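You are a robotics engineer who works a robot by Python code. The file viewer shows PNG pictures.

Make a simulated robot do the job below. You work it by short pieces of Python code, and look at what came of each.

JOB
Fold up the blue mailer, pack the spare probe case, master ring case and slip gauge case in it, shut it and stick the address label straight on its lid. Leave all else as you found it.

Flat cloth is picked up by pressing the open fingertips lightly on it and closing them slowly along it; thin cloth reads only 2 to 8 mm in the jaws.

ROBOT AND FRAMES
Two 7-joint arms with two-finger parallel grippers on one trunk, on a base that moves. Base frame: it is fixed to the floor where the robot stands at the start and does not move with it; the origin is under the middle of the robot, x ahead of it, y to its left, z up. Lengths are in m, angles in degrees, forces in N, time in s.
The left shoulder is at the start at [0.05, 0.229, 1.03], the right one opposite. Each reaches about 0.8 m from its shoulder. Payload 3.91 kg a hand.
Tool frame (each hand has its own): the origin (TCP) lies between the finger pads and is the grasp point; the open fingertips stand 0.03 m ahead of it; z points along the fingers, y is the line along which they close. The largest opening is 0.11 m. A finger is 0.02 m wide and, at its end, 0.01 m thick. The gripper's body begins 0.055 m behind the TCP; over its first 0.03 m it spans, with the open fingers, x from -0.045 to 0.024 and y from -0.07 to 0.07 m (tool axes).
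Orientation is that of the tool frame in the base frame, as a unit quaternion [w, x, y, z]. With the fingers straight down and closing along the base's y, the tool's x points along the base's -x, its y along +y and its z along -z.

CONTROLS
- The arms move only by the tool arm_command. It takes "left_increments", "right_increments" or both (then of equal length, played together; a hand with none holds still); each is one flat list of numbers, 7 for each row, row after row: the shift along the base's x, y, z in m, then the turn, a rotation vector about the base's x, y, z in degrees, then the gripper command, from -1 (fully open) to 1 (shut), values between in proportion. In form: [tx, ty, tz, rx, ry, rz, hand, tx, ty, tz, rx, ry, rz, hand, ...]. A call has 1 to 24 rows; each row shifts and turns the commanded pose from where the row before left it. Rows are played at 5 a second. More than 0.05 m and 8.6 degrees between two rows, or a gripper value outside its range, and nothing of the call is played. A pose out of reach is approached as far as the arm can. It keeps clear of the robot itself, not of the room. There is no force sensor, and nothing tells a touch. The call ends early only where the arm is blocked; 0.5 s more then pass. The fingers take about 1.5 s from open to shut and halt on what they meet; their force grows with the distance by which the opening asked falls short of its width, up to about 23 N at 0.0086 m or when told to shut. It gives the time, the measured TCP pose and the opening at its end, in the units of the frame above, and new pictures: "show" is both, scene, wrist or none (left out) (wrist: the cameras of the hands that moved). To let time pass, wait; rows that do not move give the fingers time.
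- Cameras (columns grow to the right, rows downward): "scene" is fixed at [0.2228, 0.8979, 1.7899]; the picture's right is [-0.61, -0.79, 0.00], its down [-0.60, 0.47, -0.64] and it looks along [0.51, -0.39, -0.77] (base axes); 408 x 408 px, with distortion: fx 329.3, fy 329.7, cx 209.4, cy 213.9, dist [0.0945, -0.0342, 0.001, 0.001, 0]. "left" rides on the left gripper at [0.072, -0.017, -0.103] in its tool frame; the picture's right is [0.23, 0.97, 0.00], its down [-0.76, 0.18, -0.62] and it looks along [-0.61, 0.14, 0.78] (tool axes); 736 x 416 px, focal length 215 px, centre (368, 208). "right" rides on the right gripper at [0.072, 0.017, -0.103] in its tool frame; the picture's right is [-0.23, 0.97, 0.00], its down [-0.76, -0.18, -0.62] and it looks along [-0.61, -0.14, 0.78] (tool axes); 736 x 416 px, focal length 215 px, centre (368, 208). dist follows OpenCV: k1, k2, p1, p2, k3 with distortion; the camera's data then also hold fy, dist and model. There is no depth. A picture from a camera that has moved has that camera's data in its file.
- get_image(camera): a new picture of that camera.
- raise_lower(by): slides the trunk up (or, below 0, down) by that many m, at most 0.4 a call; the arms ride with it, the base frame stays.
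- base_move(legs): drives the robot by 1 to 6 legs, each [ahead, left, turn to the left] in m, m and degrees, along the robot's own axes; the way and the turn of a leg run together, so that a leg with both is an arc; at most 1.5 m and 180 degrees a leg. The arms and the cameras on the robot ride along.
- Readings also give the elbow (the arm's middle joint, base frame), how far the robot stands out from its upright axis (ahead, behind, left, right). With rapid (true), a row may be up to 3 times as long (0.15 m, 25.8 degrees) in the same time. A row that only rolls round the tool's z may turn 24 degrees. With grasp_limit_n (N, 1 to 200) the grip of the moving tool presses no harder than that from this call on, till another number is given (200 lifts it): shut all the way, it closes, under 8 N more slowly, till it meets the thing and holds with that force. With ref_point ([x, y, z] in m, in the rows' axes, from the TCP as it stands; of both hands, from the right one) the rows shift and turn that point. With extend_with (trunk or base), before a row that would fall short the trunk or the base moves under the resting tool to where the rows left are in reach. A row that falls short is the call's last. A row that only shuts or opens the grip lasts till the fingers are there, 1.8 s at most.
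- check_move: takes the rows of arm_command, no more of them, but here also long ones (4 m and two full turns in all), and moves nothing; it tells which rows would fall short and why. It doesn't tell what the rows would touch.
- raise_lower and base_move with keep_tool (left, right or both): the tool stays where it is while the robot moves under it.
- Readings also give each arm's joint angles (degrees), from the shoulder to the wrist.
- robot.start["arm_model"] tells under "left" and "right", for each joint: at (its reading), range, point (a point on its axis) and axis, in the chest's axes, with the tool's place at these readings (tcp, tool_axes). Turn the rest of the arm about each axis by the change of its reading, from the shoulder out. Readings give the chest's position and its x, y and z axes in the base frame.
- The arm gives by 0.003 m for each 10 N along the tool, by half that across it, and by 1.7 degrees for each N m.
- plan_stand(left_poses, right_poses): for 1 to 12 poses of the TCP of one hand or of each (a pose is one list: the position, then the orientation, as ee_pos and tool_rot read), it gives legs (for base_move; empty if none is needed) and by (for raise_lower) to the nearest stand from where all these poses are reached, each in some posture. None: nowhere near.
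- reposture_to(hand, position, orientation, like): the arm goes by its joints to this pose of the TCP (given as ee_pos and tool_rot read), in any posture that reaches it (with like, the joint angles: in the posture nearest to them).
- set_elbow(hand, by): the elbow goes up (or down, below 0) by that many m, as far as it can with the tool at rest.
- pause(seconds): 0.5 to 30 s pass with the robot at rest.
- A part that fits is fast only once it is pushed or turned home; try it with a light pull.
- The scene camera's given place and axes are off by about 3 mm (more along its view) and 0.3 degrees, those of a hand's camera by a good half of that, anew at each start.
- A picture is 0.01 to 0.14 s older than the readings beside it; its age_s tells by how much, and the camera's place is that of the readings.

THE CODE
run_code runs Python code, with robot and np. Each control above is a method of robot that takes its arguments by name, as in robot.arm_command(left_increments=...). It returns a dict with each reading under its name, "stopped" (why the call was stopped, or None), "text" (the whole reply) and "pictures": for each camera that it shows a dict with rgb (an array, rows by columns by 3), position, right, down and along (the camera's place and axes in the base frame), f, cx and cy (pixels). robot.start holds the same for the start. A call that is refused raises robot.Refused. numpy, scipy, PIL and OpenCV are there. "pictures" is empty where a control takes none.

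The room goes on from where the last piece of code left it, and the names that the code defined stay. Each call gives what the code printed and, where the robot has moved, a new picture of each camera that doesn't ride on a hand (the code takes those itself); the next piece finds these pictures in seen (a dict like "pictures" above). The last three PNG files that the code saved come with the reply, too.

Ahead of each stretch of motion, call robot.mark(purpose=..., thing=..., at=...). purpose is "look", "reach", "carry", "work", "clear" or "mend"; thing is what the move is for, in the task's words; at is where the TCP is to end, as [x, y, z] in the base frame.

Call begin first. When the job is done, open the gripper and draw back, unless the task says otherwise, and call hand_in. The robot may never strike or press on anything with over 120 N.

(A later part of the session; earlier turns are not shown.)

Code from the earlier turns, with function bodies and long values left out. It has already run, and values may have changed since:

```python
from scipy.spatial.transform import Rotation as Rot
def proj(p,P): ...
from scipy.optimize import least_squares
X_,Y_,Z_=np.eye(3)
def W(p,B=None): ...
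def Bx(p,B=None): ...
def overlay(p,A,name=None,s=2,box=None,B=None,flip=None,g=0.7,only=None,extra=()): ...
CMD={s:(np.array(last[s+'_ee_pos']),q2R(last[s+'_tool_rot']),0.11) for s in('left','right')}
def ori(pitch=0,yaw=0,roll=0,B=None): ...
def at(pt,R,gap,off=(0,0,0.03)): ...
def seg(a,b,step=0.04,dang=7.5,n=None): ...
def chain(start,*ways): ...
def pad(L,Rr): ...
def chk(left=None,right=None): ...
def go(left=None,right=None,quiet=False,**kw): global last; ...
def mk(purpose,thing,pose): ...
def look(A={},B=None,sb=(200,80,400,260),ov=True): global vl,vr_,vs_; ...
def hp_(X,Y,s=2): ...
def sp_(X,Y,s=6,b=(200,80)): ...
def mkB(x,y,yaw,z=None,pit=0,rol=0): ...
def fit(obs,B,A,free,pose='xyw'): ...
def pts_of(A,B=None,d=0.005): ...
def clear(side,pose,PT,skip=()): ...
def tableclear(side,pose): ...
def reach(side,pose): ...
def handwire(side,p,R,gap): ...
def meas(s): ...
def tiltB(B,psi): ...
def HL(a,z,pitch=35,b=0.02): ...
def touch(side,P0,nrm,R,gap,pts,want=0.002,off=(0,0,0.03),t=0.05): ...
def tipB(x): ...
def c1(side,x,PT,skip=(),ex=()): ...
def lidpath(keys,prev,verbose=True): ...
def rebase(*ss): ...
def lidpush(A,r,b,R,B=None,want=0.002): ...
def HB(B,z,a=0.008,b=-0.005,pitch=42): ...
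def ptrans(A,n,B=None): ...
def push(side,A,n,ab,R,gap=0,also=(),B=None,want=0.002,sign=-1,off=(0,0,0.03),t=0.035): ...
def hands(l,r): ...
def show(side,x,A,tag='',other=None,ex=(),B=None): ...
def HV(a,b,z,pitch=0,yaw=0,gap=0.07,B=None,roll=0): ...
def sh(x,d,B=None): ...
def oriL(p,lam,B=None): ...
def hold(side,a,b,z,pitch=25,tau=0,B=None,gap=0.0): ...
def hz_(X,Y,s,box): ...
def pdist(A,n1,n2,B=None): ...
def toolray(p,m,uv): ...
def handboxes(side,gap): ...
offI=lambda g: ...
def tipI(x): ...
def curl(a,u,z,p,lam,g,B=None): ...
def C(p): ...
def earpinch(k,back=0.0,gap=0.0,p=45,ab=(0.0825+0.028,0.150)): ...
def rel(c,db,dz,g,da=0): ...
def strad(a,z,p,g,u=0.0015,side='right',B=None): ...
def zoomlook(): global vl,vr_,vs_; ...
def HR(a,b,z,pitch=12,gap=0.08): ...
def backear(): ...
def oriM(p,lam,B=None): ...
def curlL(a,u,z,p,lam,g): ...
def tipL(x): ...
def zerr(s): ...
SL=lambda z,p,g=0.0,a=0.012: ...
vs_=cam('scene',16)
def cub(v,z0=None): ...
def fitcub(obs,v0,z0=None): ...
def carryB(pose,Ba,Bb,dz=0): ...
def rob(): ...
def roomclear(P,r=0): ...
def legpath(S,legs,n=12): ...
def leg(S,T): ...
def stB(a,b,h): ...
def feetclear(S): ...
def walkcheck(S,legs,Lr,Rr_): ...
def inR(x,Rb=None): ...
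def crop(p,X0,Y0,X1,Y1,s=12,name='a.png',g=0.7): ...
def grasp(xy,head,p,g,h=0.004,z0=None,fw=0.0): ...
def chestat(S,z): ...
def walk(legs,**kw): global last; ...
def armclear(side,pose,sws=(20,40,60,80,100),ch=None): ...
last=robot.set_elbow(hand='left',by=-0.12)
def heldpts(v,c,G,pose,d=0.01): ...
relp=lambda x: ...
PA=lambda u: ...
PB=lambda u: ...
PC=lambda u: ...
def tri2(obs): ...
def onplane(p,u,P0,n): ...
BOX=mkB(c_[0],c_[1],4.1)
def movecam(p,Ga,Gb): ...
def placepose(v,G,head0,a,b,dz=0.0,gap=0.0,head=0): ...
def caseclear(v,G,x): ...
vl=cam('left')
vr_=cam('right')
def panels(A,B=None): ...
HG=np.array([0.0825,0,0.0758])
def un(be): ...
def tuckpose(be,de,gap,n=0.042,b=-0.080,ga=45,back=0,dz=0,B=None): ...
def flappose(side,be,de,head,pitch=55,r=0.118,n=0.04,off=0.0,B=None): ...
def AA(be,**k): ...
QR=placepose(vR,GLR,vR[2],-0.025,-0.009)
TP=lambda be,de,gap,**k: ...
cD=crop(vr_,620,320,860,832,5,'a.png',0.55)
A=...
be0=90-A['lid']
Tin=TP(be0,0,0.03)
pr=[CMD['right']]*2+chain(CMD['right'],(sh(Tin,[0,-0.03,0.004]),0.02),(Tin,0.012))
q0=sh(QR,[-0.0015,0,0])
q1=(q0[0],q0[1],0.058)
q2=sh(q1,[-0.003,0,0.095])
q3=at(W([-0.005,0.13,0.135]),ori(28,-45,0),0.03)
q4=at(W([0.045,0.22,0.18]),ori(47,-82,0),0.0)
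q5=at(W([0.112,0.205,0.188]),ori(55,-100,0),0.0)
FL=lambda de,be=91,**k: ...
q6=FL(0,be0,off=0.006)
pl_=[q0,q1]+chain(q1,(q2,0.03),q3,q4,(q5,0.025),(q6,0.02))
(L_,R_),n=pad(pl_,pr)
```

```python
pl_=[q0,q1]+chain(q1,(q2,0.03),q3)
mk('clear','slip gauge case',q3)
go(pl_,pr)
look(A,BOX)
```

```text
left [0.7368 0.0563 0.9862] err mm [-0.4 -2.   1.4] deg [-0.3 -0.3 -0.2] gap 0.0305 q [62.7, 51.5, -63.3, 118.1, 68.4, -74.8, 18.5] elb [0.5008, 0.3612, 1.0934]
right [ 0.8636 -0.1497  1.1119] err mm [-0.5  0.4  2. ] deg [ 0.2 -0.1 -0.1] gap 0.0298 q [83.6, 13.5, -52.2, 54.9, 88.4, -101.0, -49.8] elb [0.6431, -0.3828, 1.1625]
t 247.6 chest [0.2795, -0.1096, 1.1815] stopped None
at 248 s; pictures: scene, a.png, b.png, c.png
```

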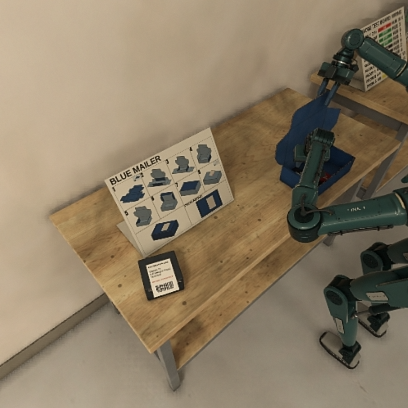

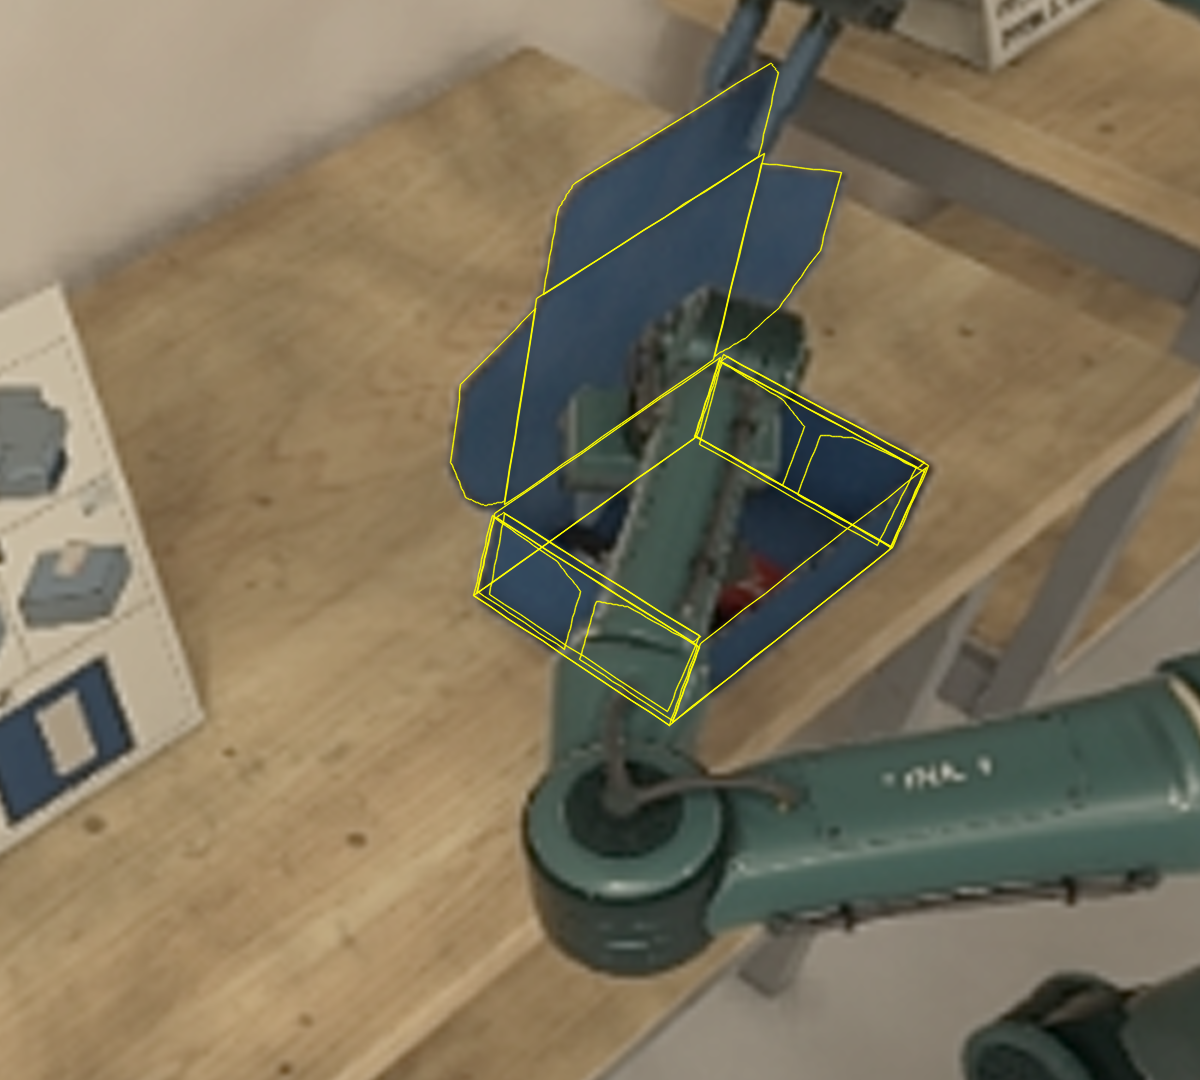

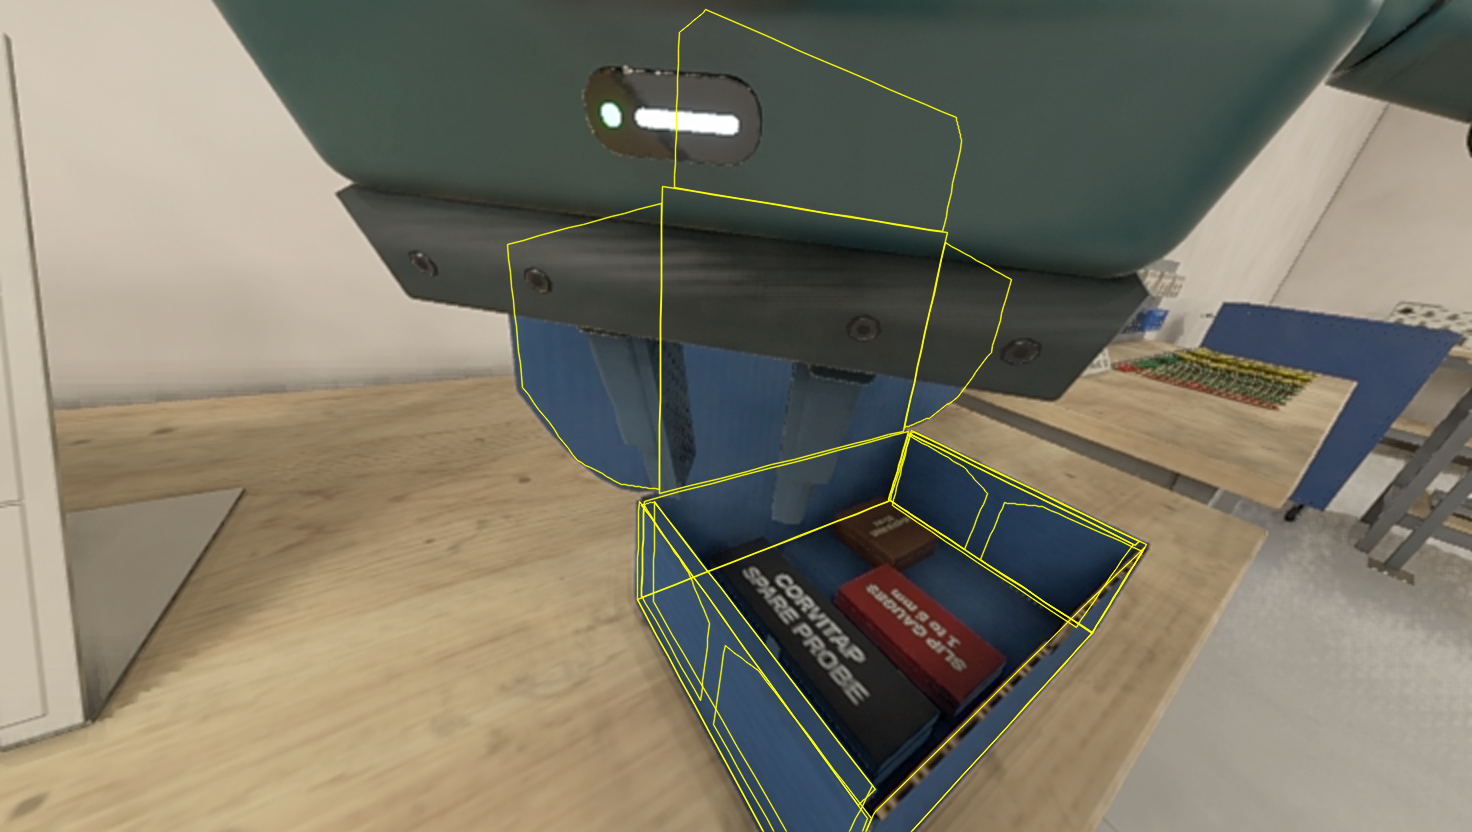

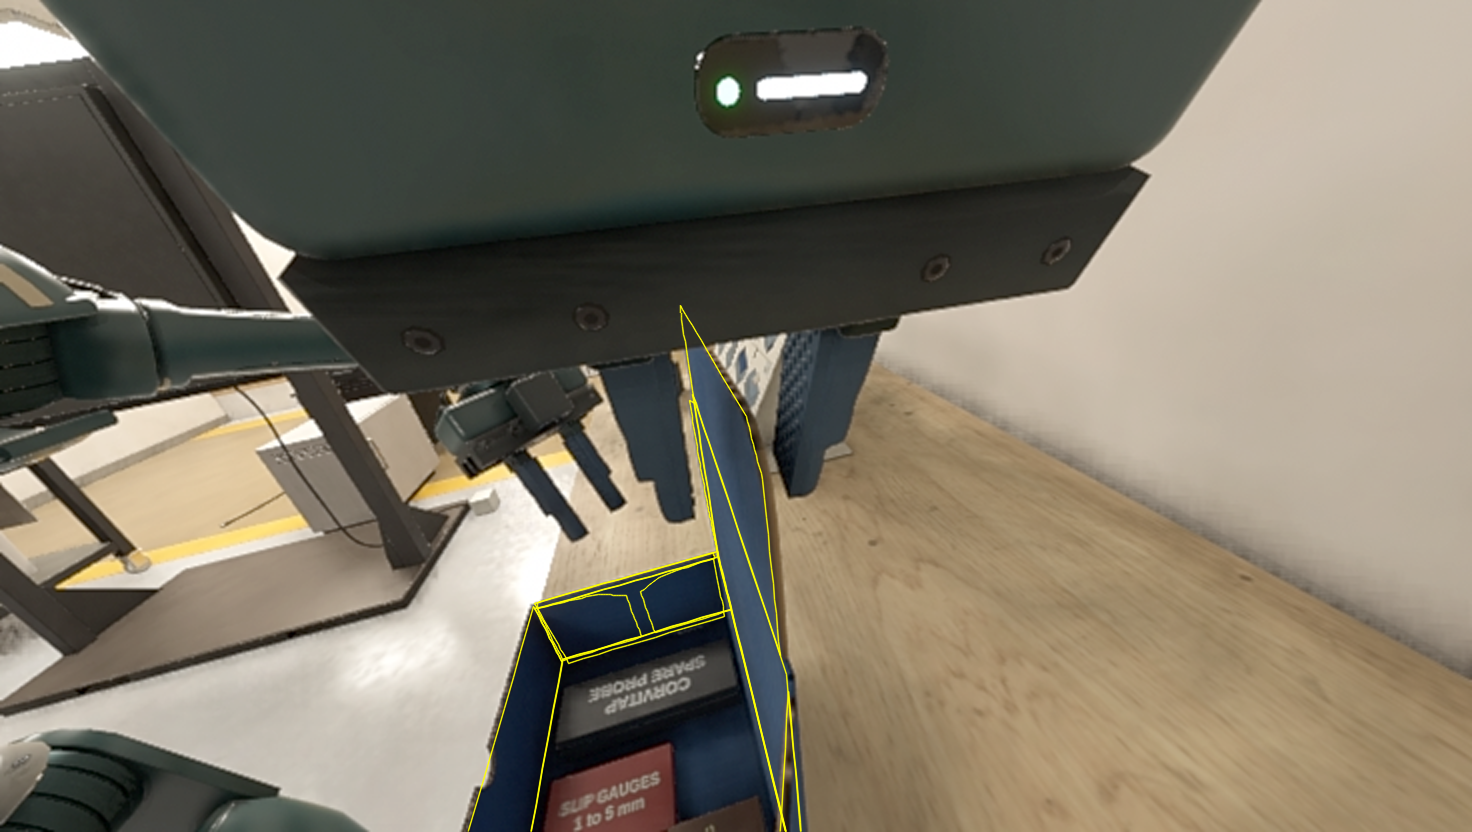

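```python
keepPacked=vl
mk('work','blue mailer lid',TP(89.5,0,0))
Tc=(Tin[0],Tin[1],0.0)
go(None,[Tc],quiet=True,grasp_limit_n=22);print(last['right_finger_gap'],Bx(meas('right')[0]));Tm0=meas('right')
NT=0.042
T90=TP(89.5,0,0,n=NT,dz=-0.003)
q4=at(W([0.04,0.218,0.18]),ori(47,-82,0),0.0);q5=at(W([0.102,0.2,0.187]),ori(55,-100,0),0.0);q6=FL(0,89.5,off=0.006)
pl_=chain(CMD['left'],q4,(q5,0.025),(q6,0.02))
A['lid']=0.5
for l in pl_[-6:]: show('left',l,A,'L',other=T90)
go(pl_,seg(Tc,T90,0.005))
print(Bx(meas('right')[0]),Bx(T90[0]))
look(A,BOX)
```

```text
0.0024 [ 0.09629113 -0.07669504  0.2885    ]
L [0.061 0.212 0.182] g0.000 | fing dL:tip+ 29 | body dL:bodb 96 | rch 0.50 tbl 0.177 hand 0.270
L [0.081 0.206 0.185] g0.000 | fing dL:tip+ 20 | body dL:bodb 94 | rch 0.54 tbl 0.179 hand 0.263
L [0.102 0.2   0.187] g0.000 | fing dL:tip- 20 | body dL:bodb 95 | rch 0.58 tbl 0.177 hand 0.257
L [0.101 0.187 0.187] g0.000 | fing dL:tip- 10 | body dL:body 84 | rch 0.57 tbl 0.177 hand 0.244
L [0.1   0.173 0.187] g0.000 | fing dL:tip- 8 | body dL:body 73 | rch 0.57 tbl 0.177 hand 0.231
L [0.099 0.16  0.186] g0.000 | fing dL:tip- 7 | body dL:body 62 | rch 0.57 tbl 0.177 hand 0.219
left [0.852  0.109  1.0264] err mm [ 0.3 -1.9 -0.6] deg [0.  0.2 0. ] gap 0.0 q [70.4, 33.5, -53.7, 50.7, 116.4, -93.2, -82.1] elb [0.5737, 0.2881, 1.1008]
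right [ 0.8478 -0.1501  1.1108] err mm [-0.3  1.2  1.5] deg [ 0.5 -0.   0.1] gap 0.0024 q [82.1, 18.5, -54.2, 66.1, 89.7, -97.1, -45.8] elb [0.6391, -0.4101, 1.1501]
t 251.2 chest [0.2796, -0.1106, 1.1805] stopped None
[ 0.08041037 -0.07585747  0.2875    ] [ 0.08063912 -0.07704207  0.28603609]
at 251 s; pictures: scene, a.png, b.png, c.png
```

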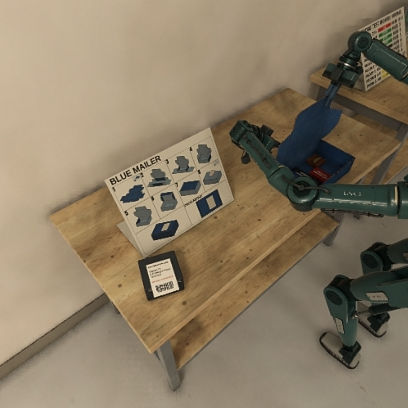

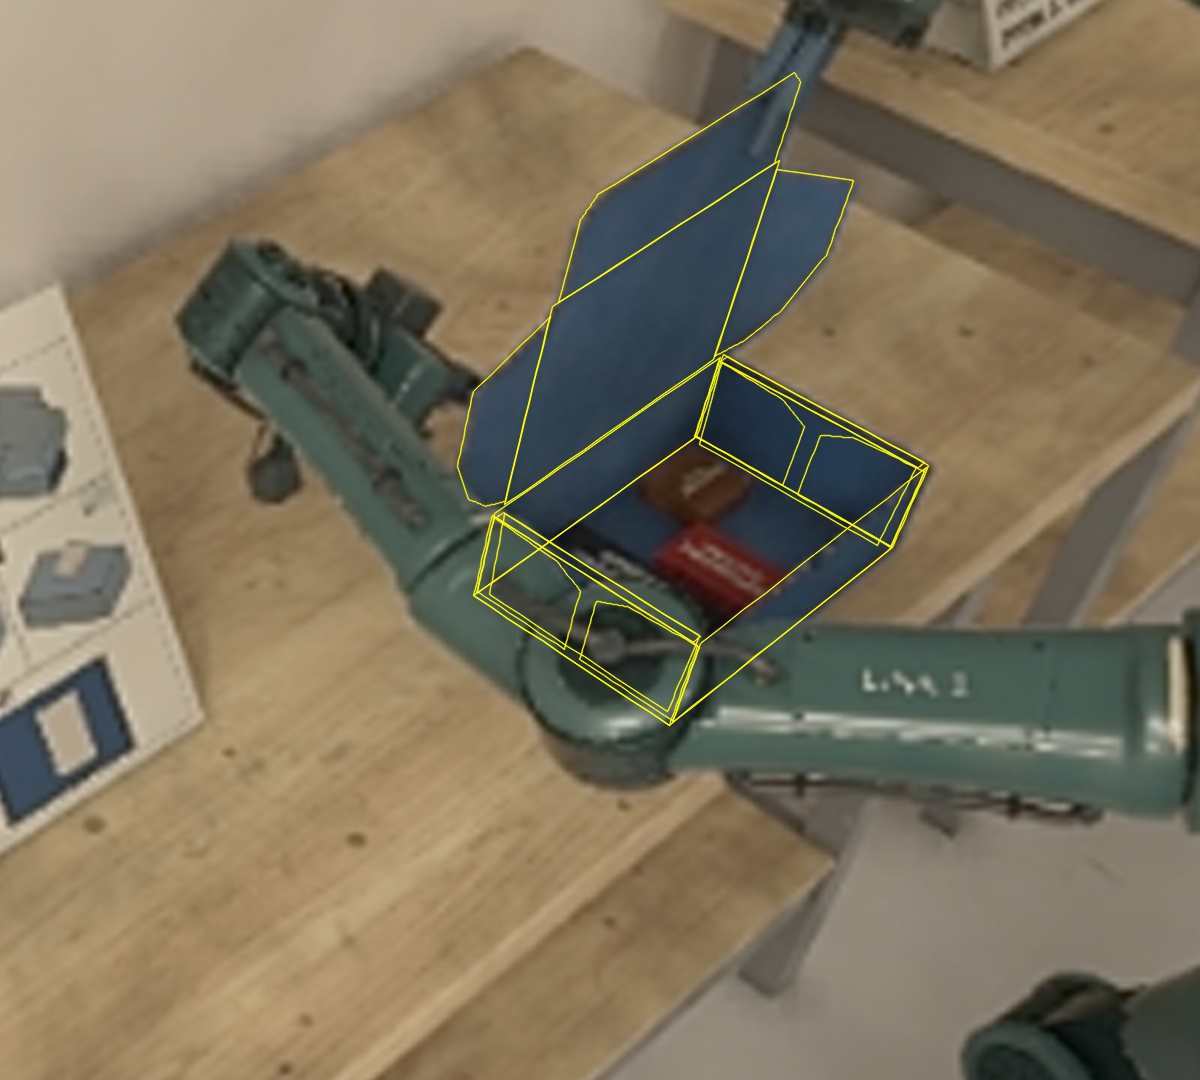

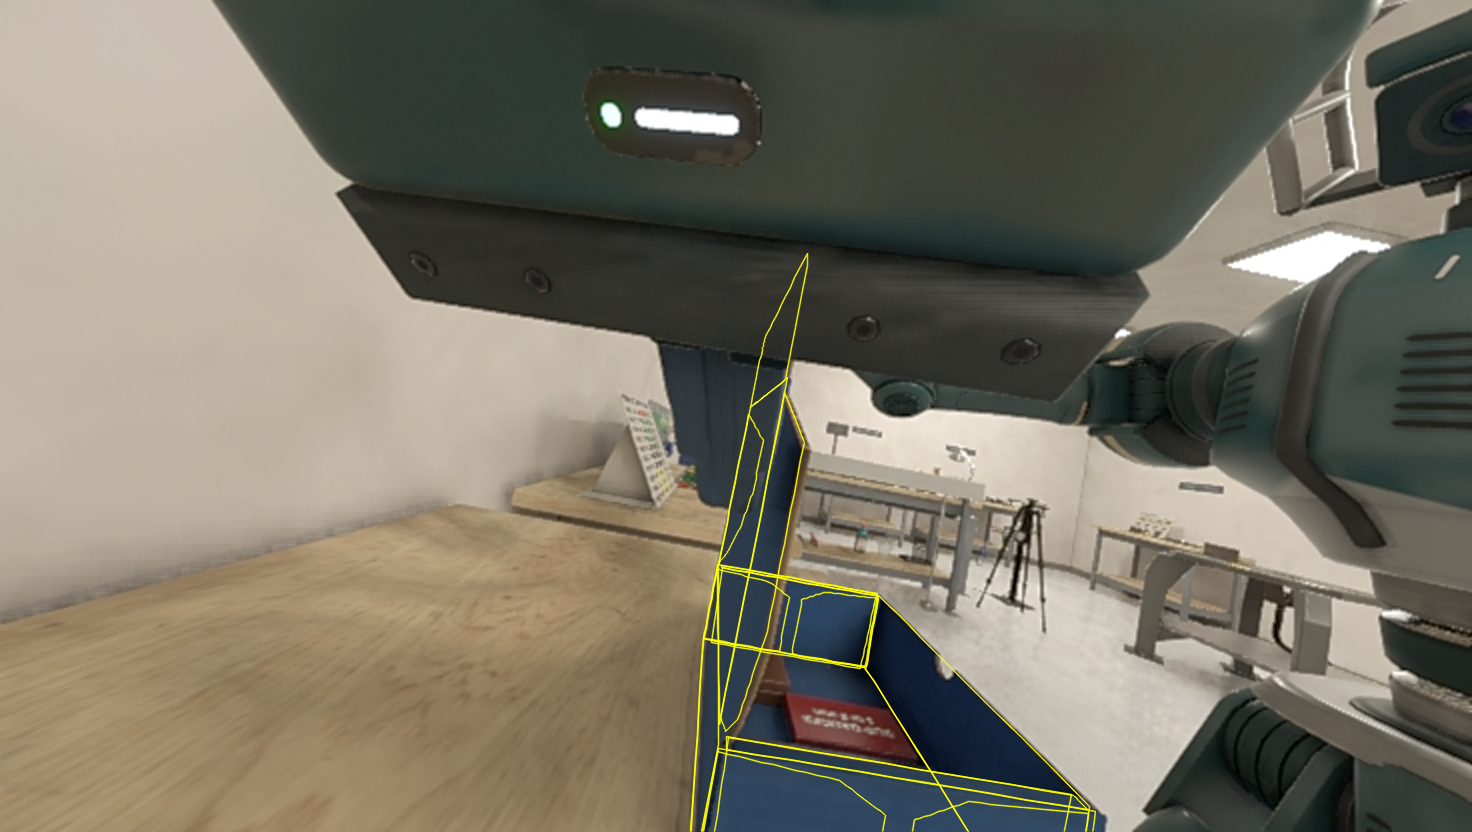

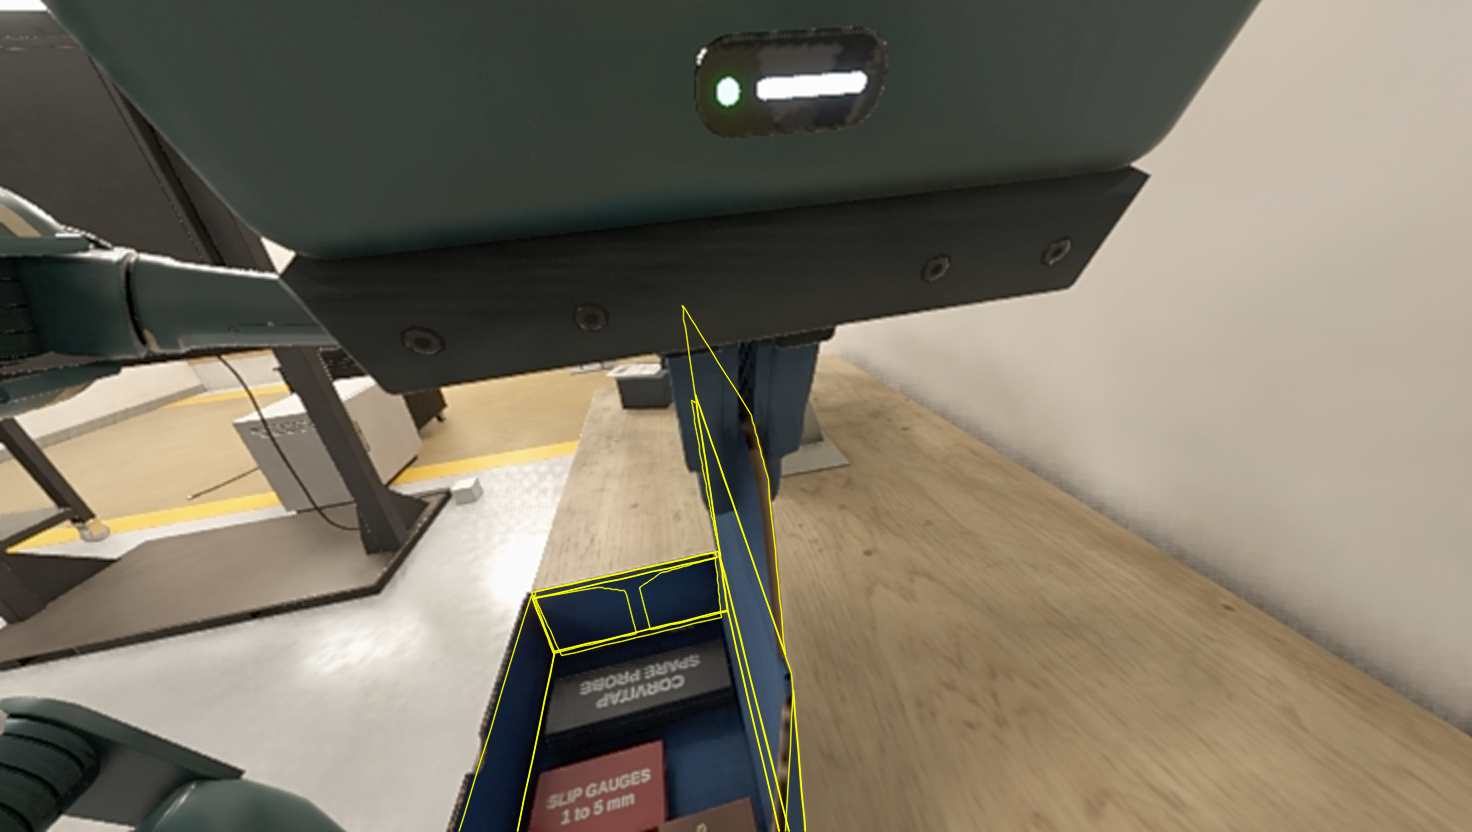

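```python
T90=TP(89.5,0,0,n=NT,dz=-0.0045)
arc=[FL(d_,89.5) for d_ in np.linspace(0,92,13)]
mk('work','blue mailer dust flap',arc[-1])
go(arc,[T90])
A['dL']=92
look(A,BOX)
```

```text
left [0.7912 0.0676 1.0272] err mm [ 0.5 -0.2  0.6] deg [0.2 0.1 0.1] gap 0.0 q [55.9, 53.7, -52.0, 99.5, 104.3, -56.5, -39.7] elb [0.4809, 0.3662, 1.0793]
right [ 0.8479 -0.152   1.1108] err mm [-0.2 -0.7  3. ] deg [ 0.4 -0.   0.4] gap 0.0025 q [82.1, 18.5, -54.2, 65.9, 89.8, -97.4, -46.4] elb [0.6393, -0.4104, 1.1515]
t 254.0 chest [0.2795, -0.1107, 1.1805] stopped None
at 254 s; pictures: scene, a.png, b.png, c.png
```

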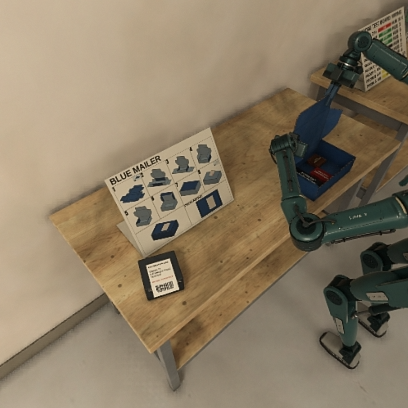

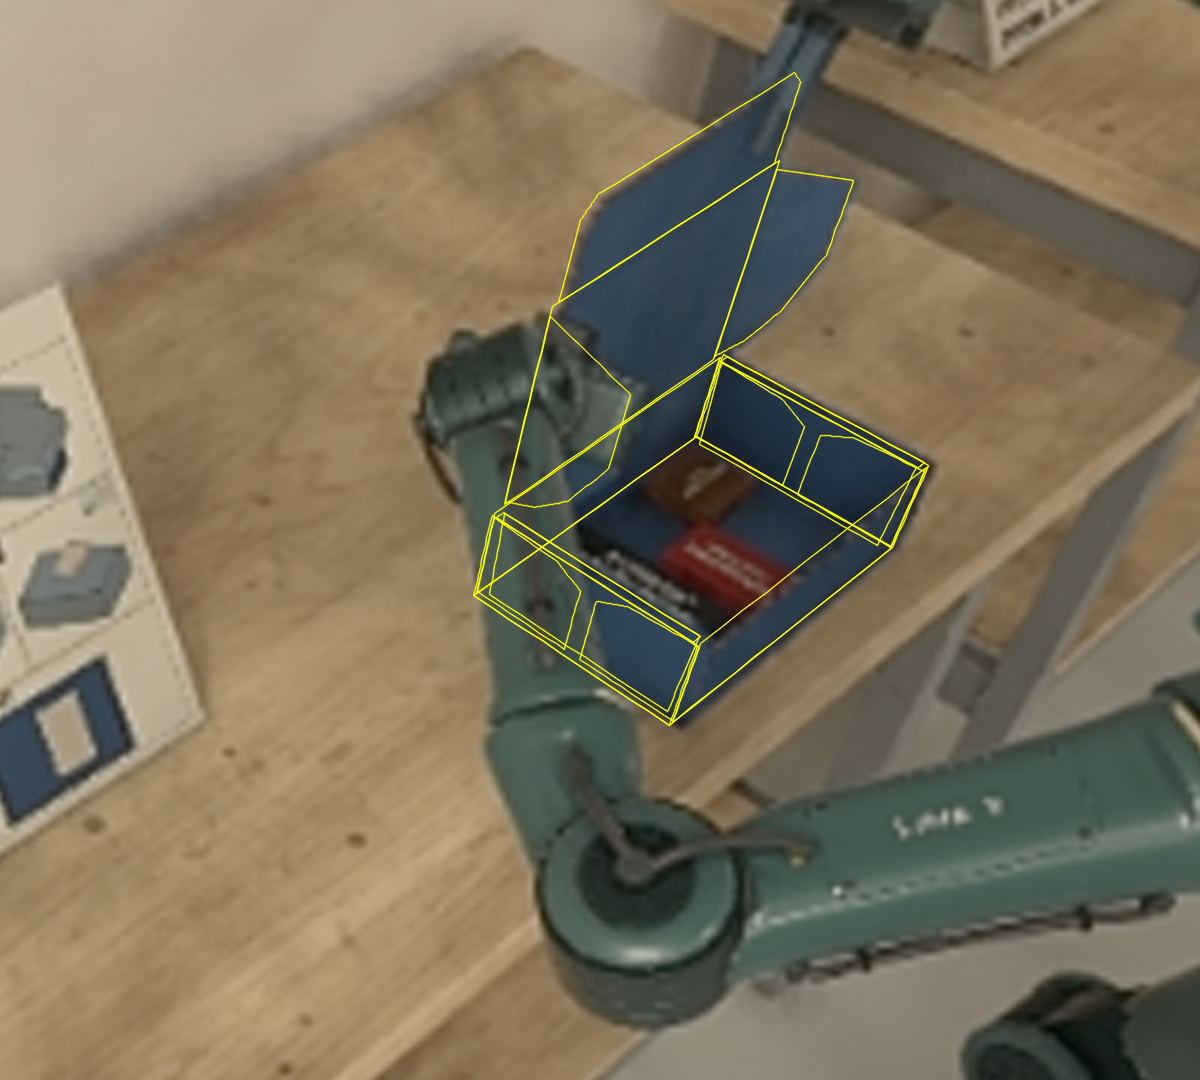

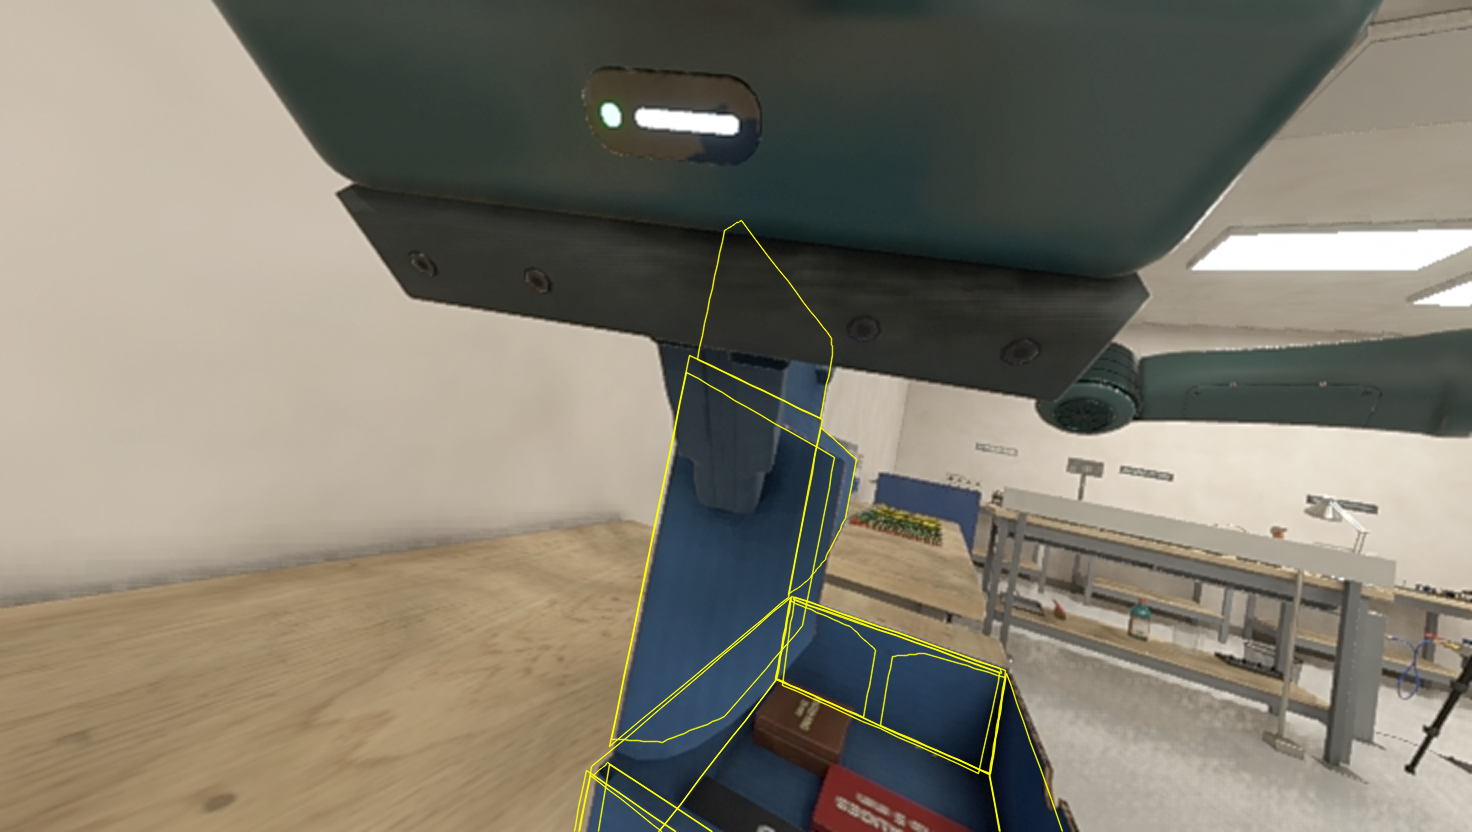

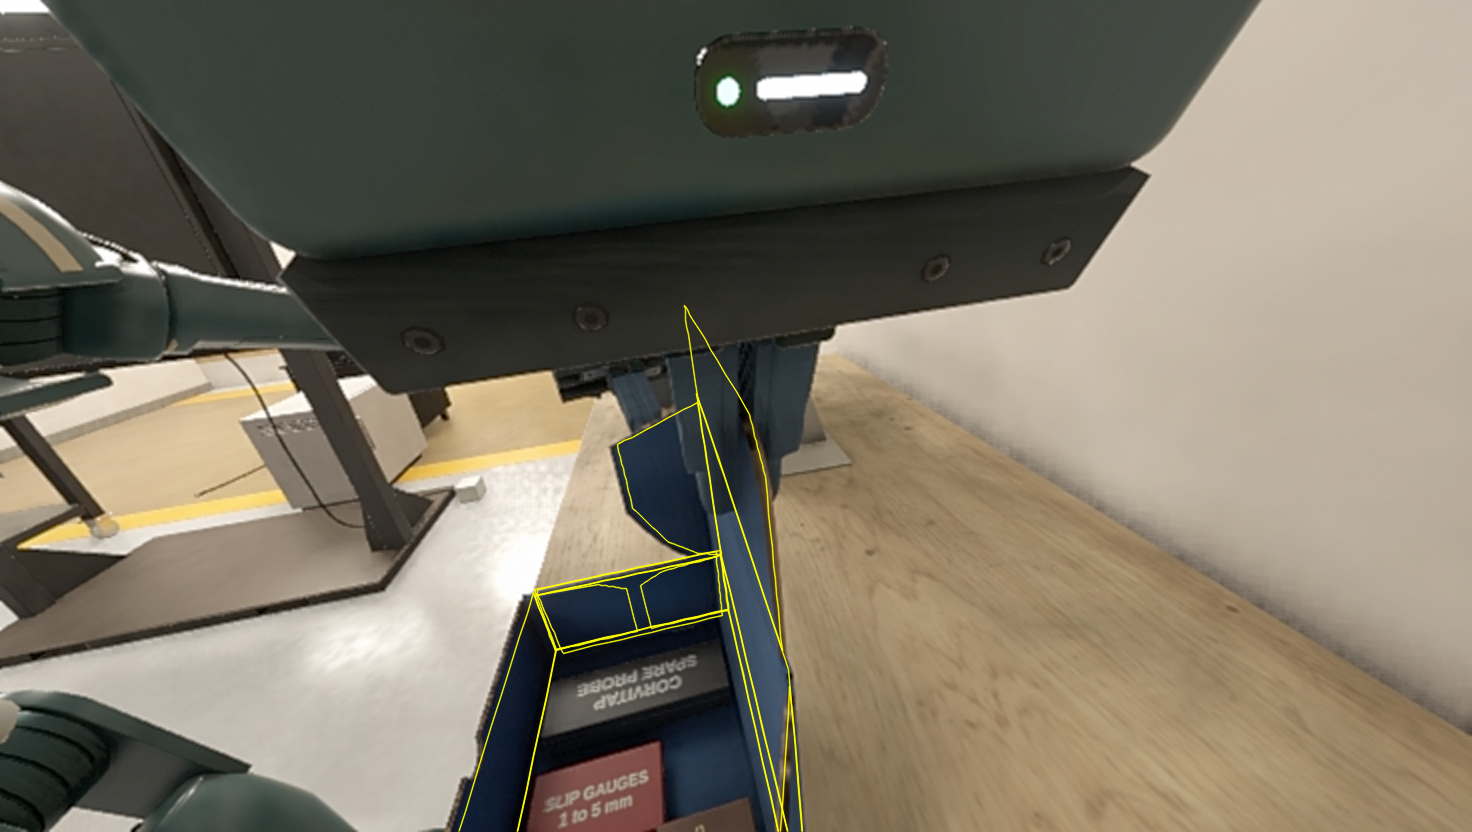

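```python
cE=crop(vl,560,400,1120,832,4,'a.png',0.55);cF=crop(vr_,430,380,830,832,5,'b.png',0.5)
overlay(vs_,None,'c.png',s=12,box=(280,125,365,210),g=0.6)
```

```text
a.png (176, 0, 456, 216)
b.png (321, 0, 521, 226)
at 254 s; pictures: a.png, b.png, c.png
```

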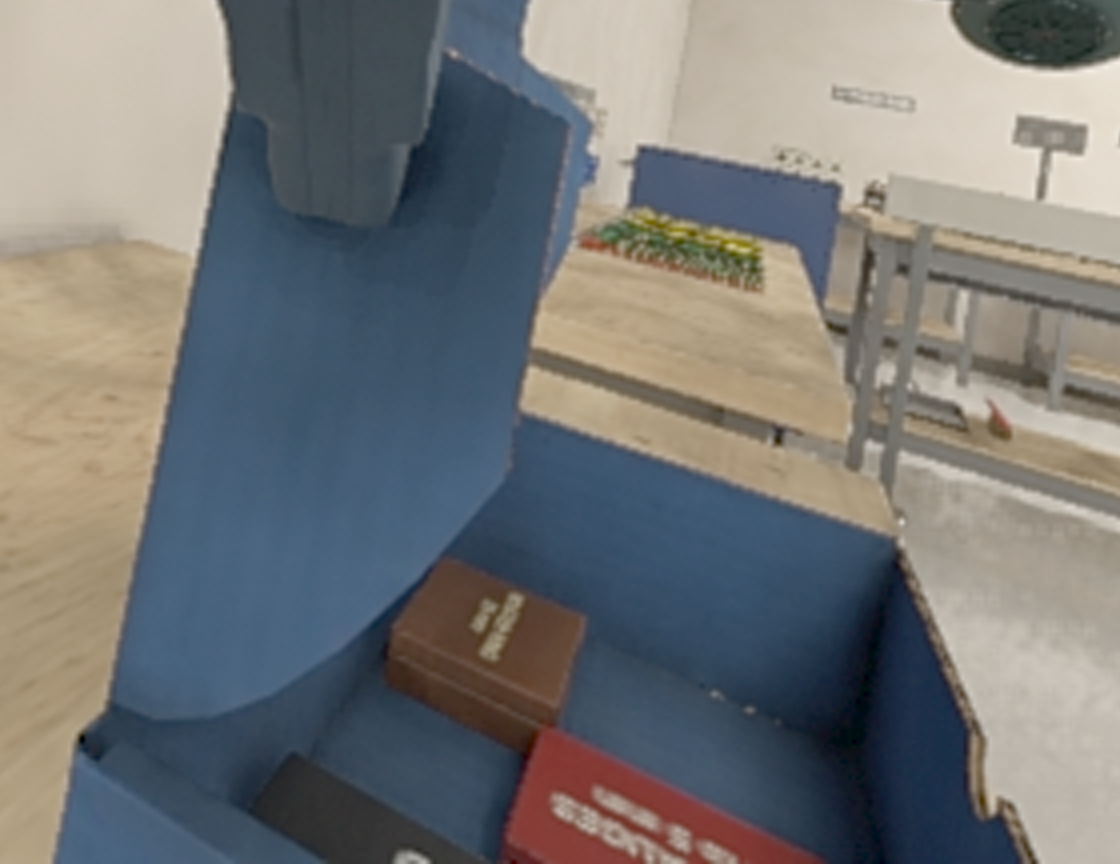

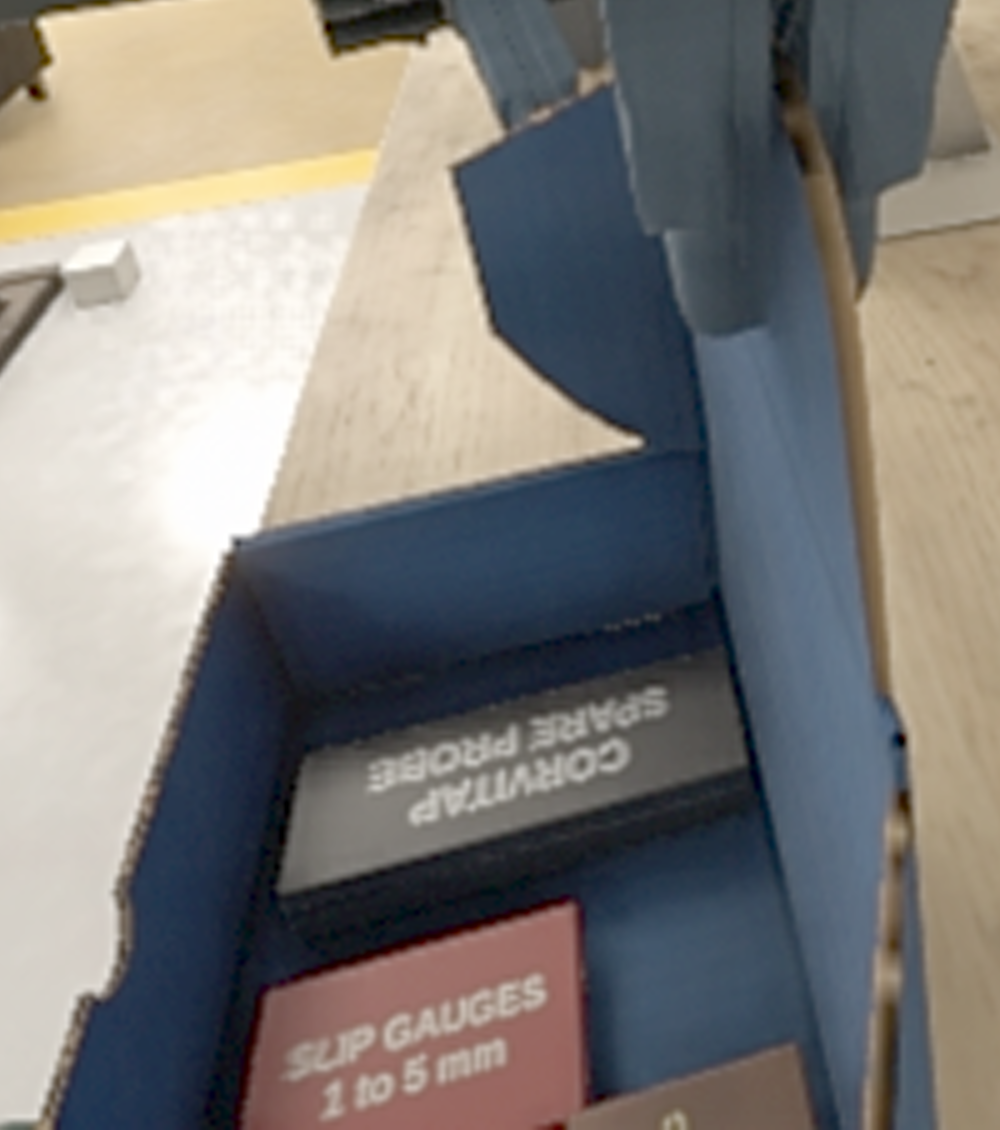

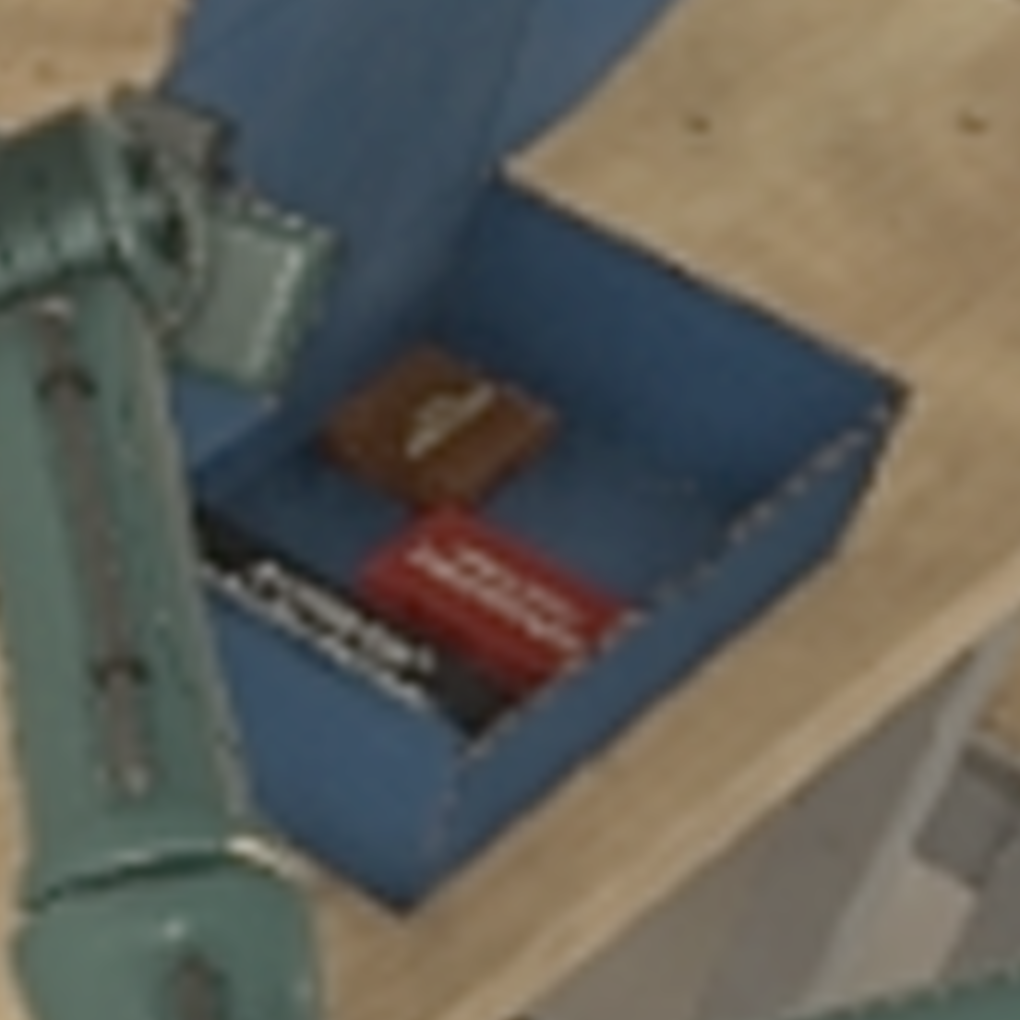

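```python
FEAT={'FLT':(-84.8,127.3,74),'FRT':(-84.8,-127.3,73.5),'FLB':(-84,127,-2),'FRB':(-84,-127,-2),'BLT':(80,127.5,74),'BRT':(80,-127.5,74),'BLB':(82,127.3,-2),'BRB':(82,-127.3,-2),'nL':(-85.2,11,72.7),'nR':(-85.2,-11,72.7)}
def lidpt(k,P):
    u,nn=un(P['be'])
    if k[0] in('L','R'):
        sg=1 if k[0]=='L' else -1;de=np.radians(P['d'+k[0]]);return HG+k[1]/1000*u+sg*0.1148*Y_+k[2]/1000*(np.cos(de)*sg*Y_+np.sin(de)*nn)
    if k[0]=='lid': return HG+k[1]/1000*u+k[2]/1000*Y_
    de=np.radians(P['t']);return HG+0.158*u+k[1]/1000*(np.cos(de)*u+np.sin(de)*nn)+k[2]/1000*Y_
def fit2(obs,P,free,B=None):
    B=B or BOX;P={**P,'x':B['c'][0],'y':B['c'][1],'w':np.degrees(np.arctan2(B['R'][1,0],B['R'][0,0]))}
    pt=lambda k,Q:W(np.array(FEAT[k])/1000 if isinstance(k,str) else lidpt(k,Q),mkB(Q['x'],Q['y'],Q['w']))
    def f(v):
        Q={**P,**dict(zip(free,v))};o=[]
        for p,k,uv in obs:
            if isinstance(k,list):
                a,b=proj(p,[pt(k[0],Q),pt(k[1],Q)]);dd=(b-a)/np.linalg.norm(b-a);o+=[(uv[0]-a[0])*dd[1]-(uv[1]-a[1])*dd[0],0]
            else: o+=list(proj(p,pt(k,Q))[0]-uv)
        return np.array(o)
    s=least_squares(f,[P[k] for k in free],x_scale=[0.001 if k in'xy' else 0.5 for k in free],loss='soft_l1')
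    Q={**P,**dict(zip(free,s.x))};Bn=mkB(Q['x'],Q['y'],Q['w'])
    print({k:round(float(Q[k]),4) for k in free},'shift',(Bx(Bn['c'],B)*1000).round(1),'res',np.linalg.norm(s.fun.reshape(-1,2),axis=1).round(1).tolist());return Bn,Q
E_=lambda k,u:(vl,k,hz_(*u,4,cE));F_=lambda k,u:(vr_,k,hz_(*u,5,cF))
ob=[E_('FRT',(900,537)),E_('nR',(982,738)),E_('nL',(1005,800)),E_('BLT',(78,740)),E_(('L',129,65),(570,125)),E_(('L',71,65),(510,470)),F_('FLT',(233,538)),F_('nL',(115,890)),F_('nR',(80,1000)),F_(('L',129,65),(452,167)),F_(('L',71,65),(492,330)),F_(('lid',158,-114.8),(898,722))]
PS={'be':89.5,'dL':92,'dR':23,'t':0}
Bn,Q=fit2(ob,PS,['x','y','w','be','dL'])
```

```text
{'x': 0.7598, 'y': -0.0833, 'w': 5.2526, 'be': 89.4452, 'dL': 88.0559} shift [-2.6 -2.9  0. ] res [1.1, 0.6, 0.2, 5.8, 1.9, 0.8, 0.5, 2.1, 3.4, 1.2, 2.2, 3.9]
at 254 s; pictures: none, as the robot has not moved
```

```python
BOX=Bn;A['lid']=0.55
u_,n_=un(89.45);CR=W(HG+0.158*u_);ax=-BOX['R'][:,1];M0=meas('right')
def TK(de,gap=0.0,dz=-0.003):
    Rr=Rot.from_rotvec(ax*np.radians(de)).as_matrix();return (CR+Rr@(M0[0]-CR)+[0,0,dz],Rr@M0[1],gap)
pr=[CMD['right']]*2+[TK(d_) for d_ in np.linspace(6,101,15)]
pl_=[FL(d_,89.5) for d_ in (80,72,64,57,52)]
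for x,d_ in zip(pr[2::2],np.linspace(6,101,15)[::2]): show('right',(x[0],x[1],0.003),{**A,'dL':58,'tuck':d_},'T%d'%d_,other=pl_[-1],ex=('tuck',))
chk(pl_,pr)
```

```text
T6 [ 0.079 -0.062  0.258] g0.003 | fing lid:tip+ 20 | body tuck:body 31 | rch 0.51 tbl 0.254 hand 0.206
T19 [ 0.073 -0.062  0.257] g0.003 | fing lid:tip+ 20 | body tuck:body 31 | rch 0.46 tbl 0.250 hand 0.204
T33 [ 0.067 -0.062  0.254] g0.003 | fing lid:tip- 20 | body tuck:body 31 | rch 0.41 tbl 0.246 hand 0.203
T46 [ 0.062 -0.062  0.25 ] g0.003 | fing lid:tip- 21 | body tuck:body 32 | rch 0.37 tbl 0.240 hand 0.201
T60 [ 0.058 -0.062  0.245] g0.003 | fing lid:tip- 21 | body tuck:body 32 | rch 0.34 tbl 0.225 hand 0.199
T73 [ 0.055 -0.062  0.239] g0.003 | fing lid:tip- 22 | body tuck:body 33 | rch 0.32 tbl 0.200 hand 0.197
T87 [ 0.054 -0.062  0.233] g0.003 | fing lid:tip- 23 | body tuck:body 34 | rch 0.33 tbl 0.176 hand 0.196
T101 [ 0.054 -0.062  0.226] g0.003 | fing lid:tip+ 20 | body tuck:body 34 | rch 0.36 tbl 0.132 hand 0.195
every row is in reach
at 254 s; pictures: scene
```

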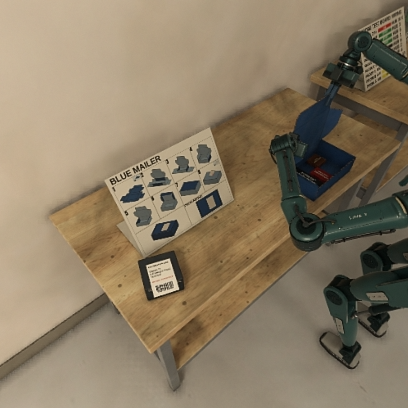

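```python
mk('work','blue mailer tuck flap',pr[-1])
go(pl_,pr)
A.update(dL=58,tuck=100)
look(A,BOX)
```

```text
left [0.7985 0.0912 1.0268] err mm [-0.7 -1.9  0.2] deg [-0.1  0.  -0.1] gap 0.0 q [57.9, 50.6, -50.8, 87.5, 114.1, -68.8, -57.4] elb [0.4948, 0.3542, 1.0808]
right [ 0.7929 -0.157   1.0457] err mm [-1.9 -0.1  1.4] deg [-0.3  0.2  0.1] gap 0.0023 q [21.2, 32.4, -41.9, 116.7, -31.7, -19.5, -28.1] elb [0.4507, -0.4893, 0.9348]
t 257.9 chest [0.2792, -0.1098, 1.1817] stopped None
at 258 s; pictures: scene, a.png, b.png, c.png
```

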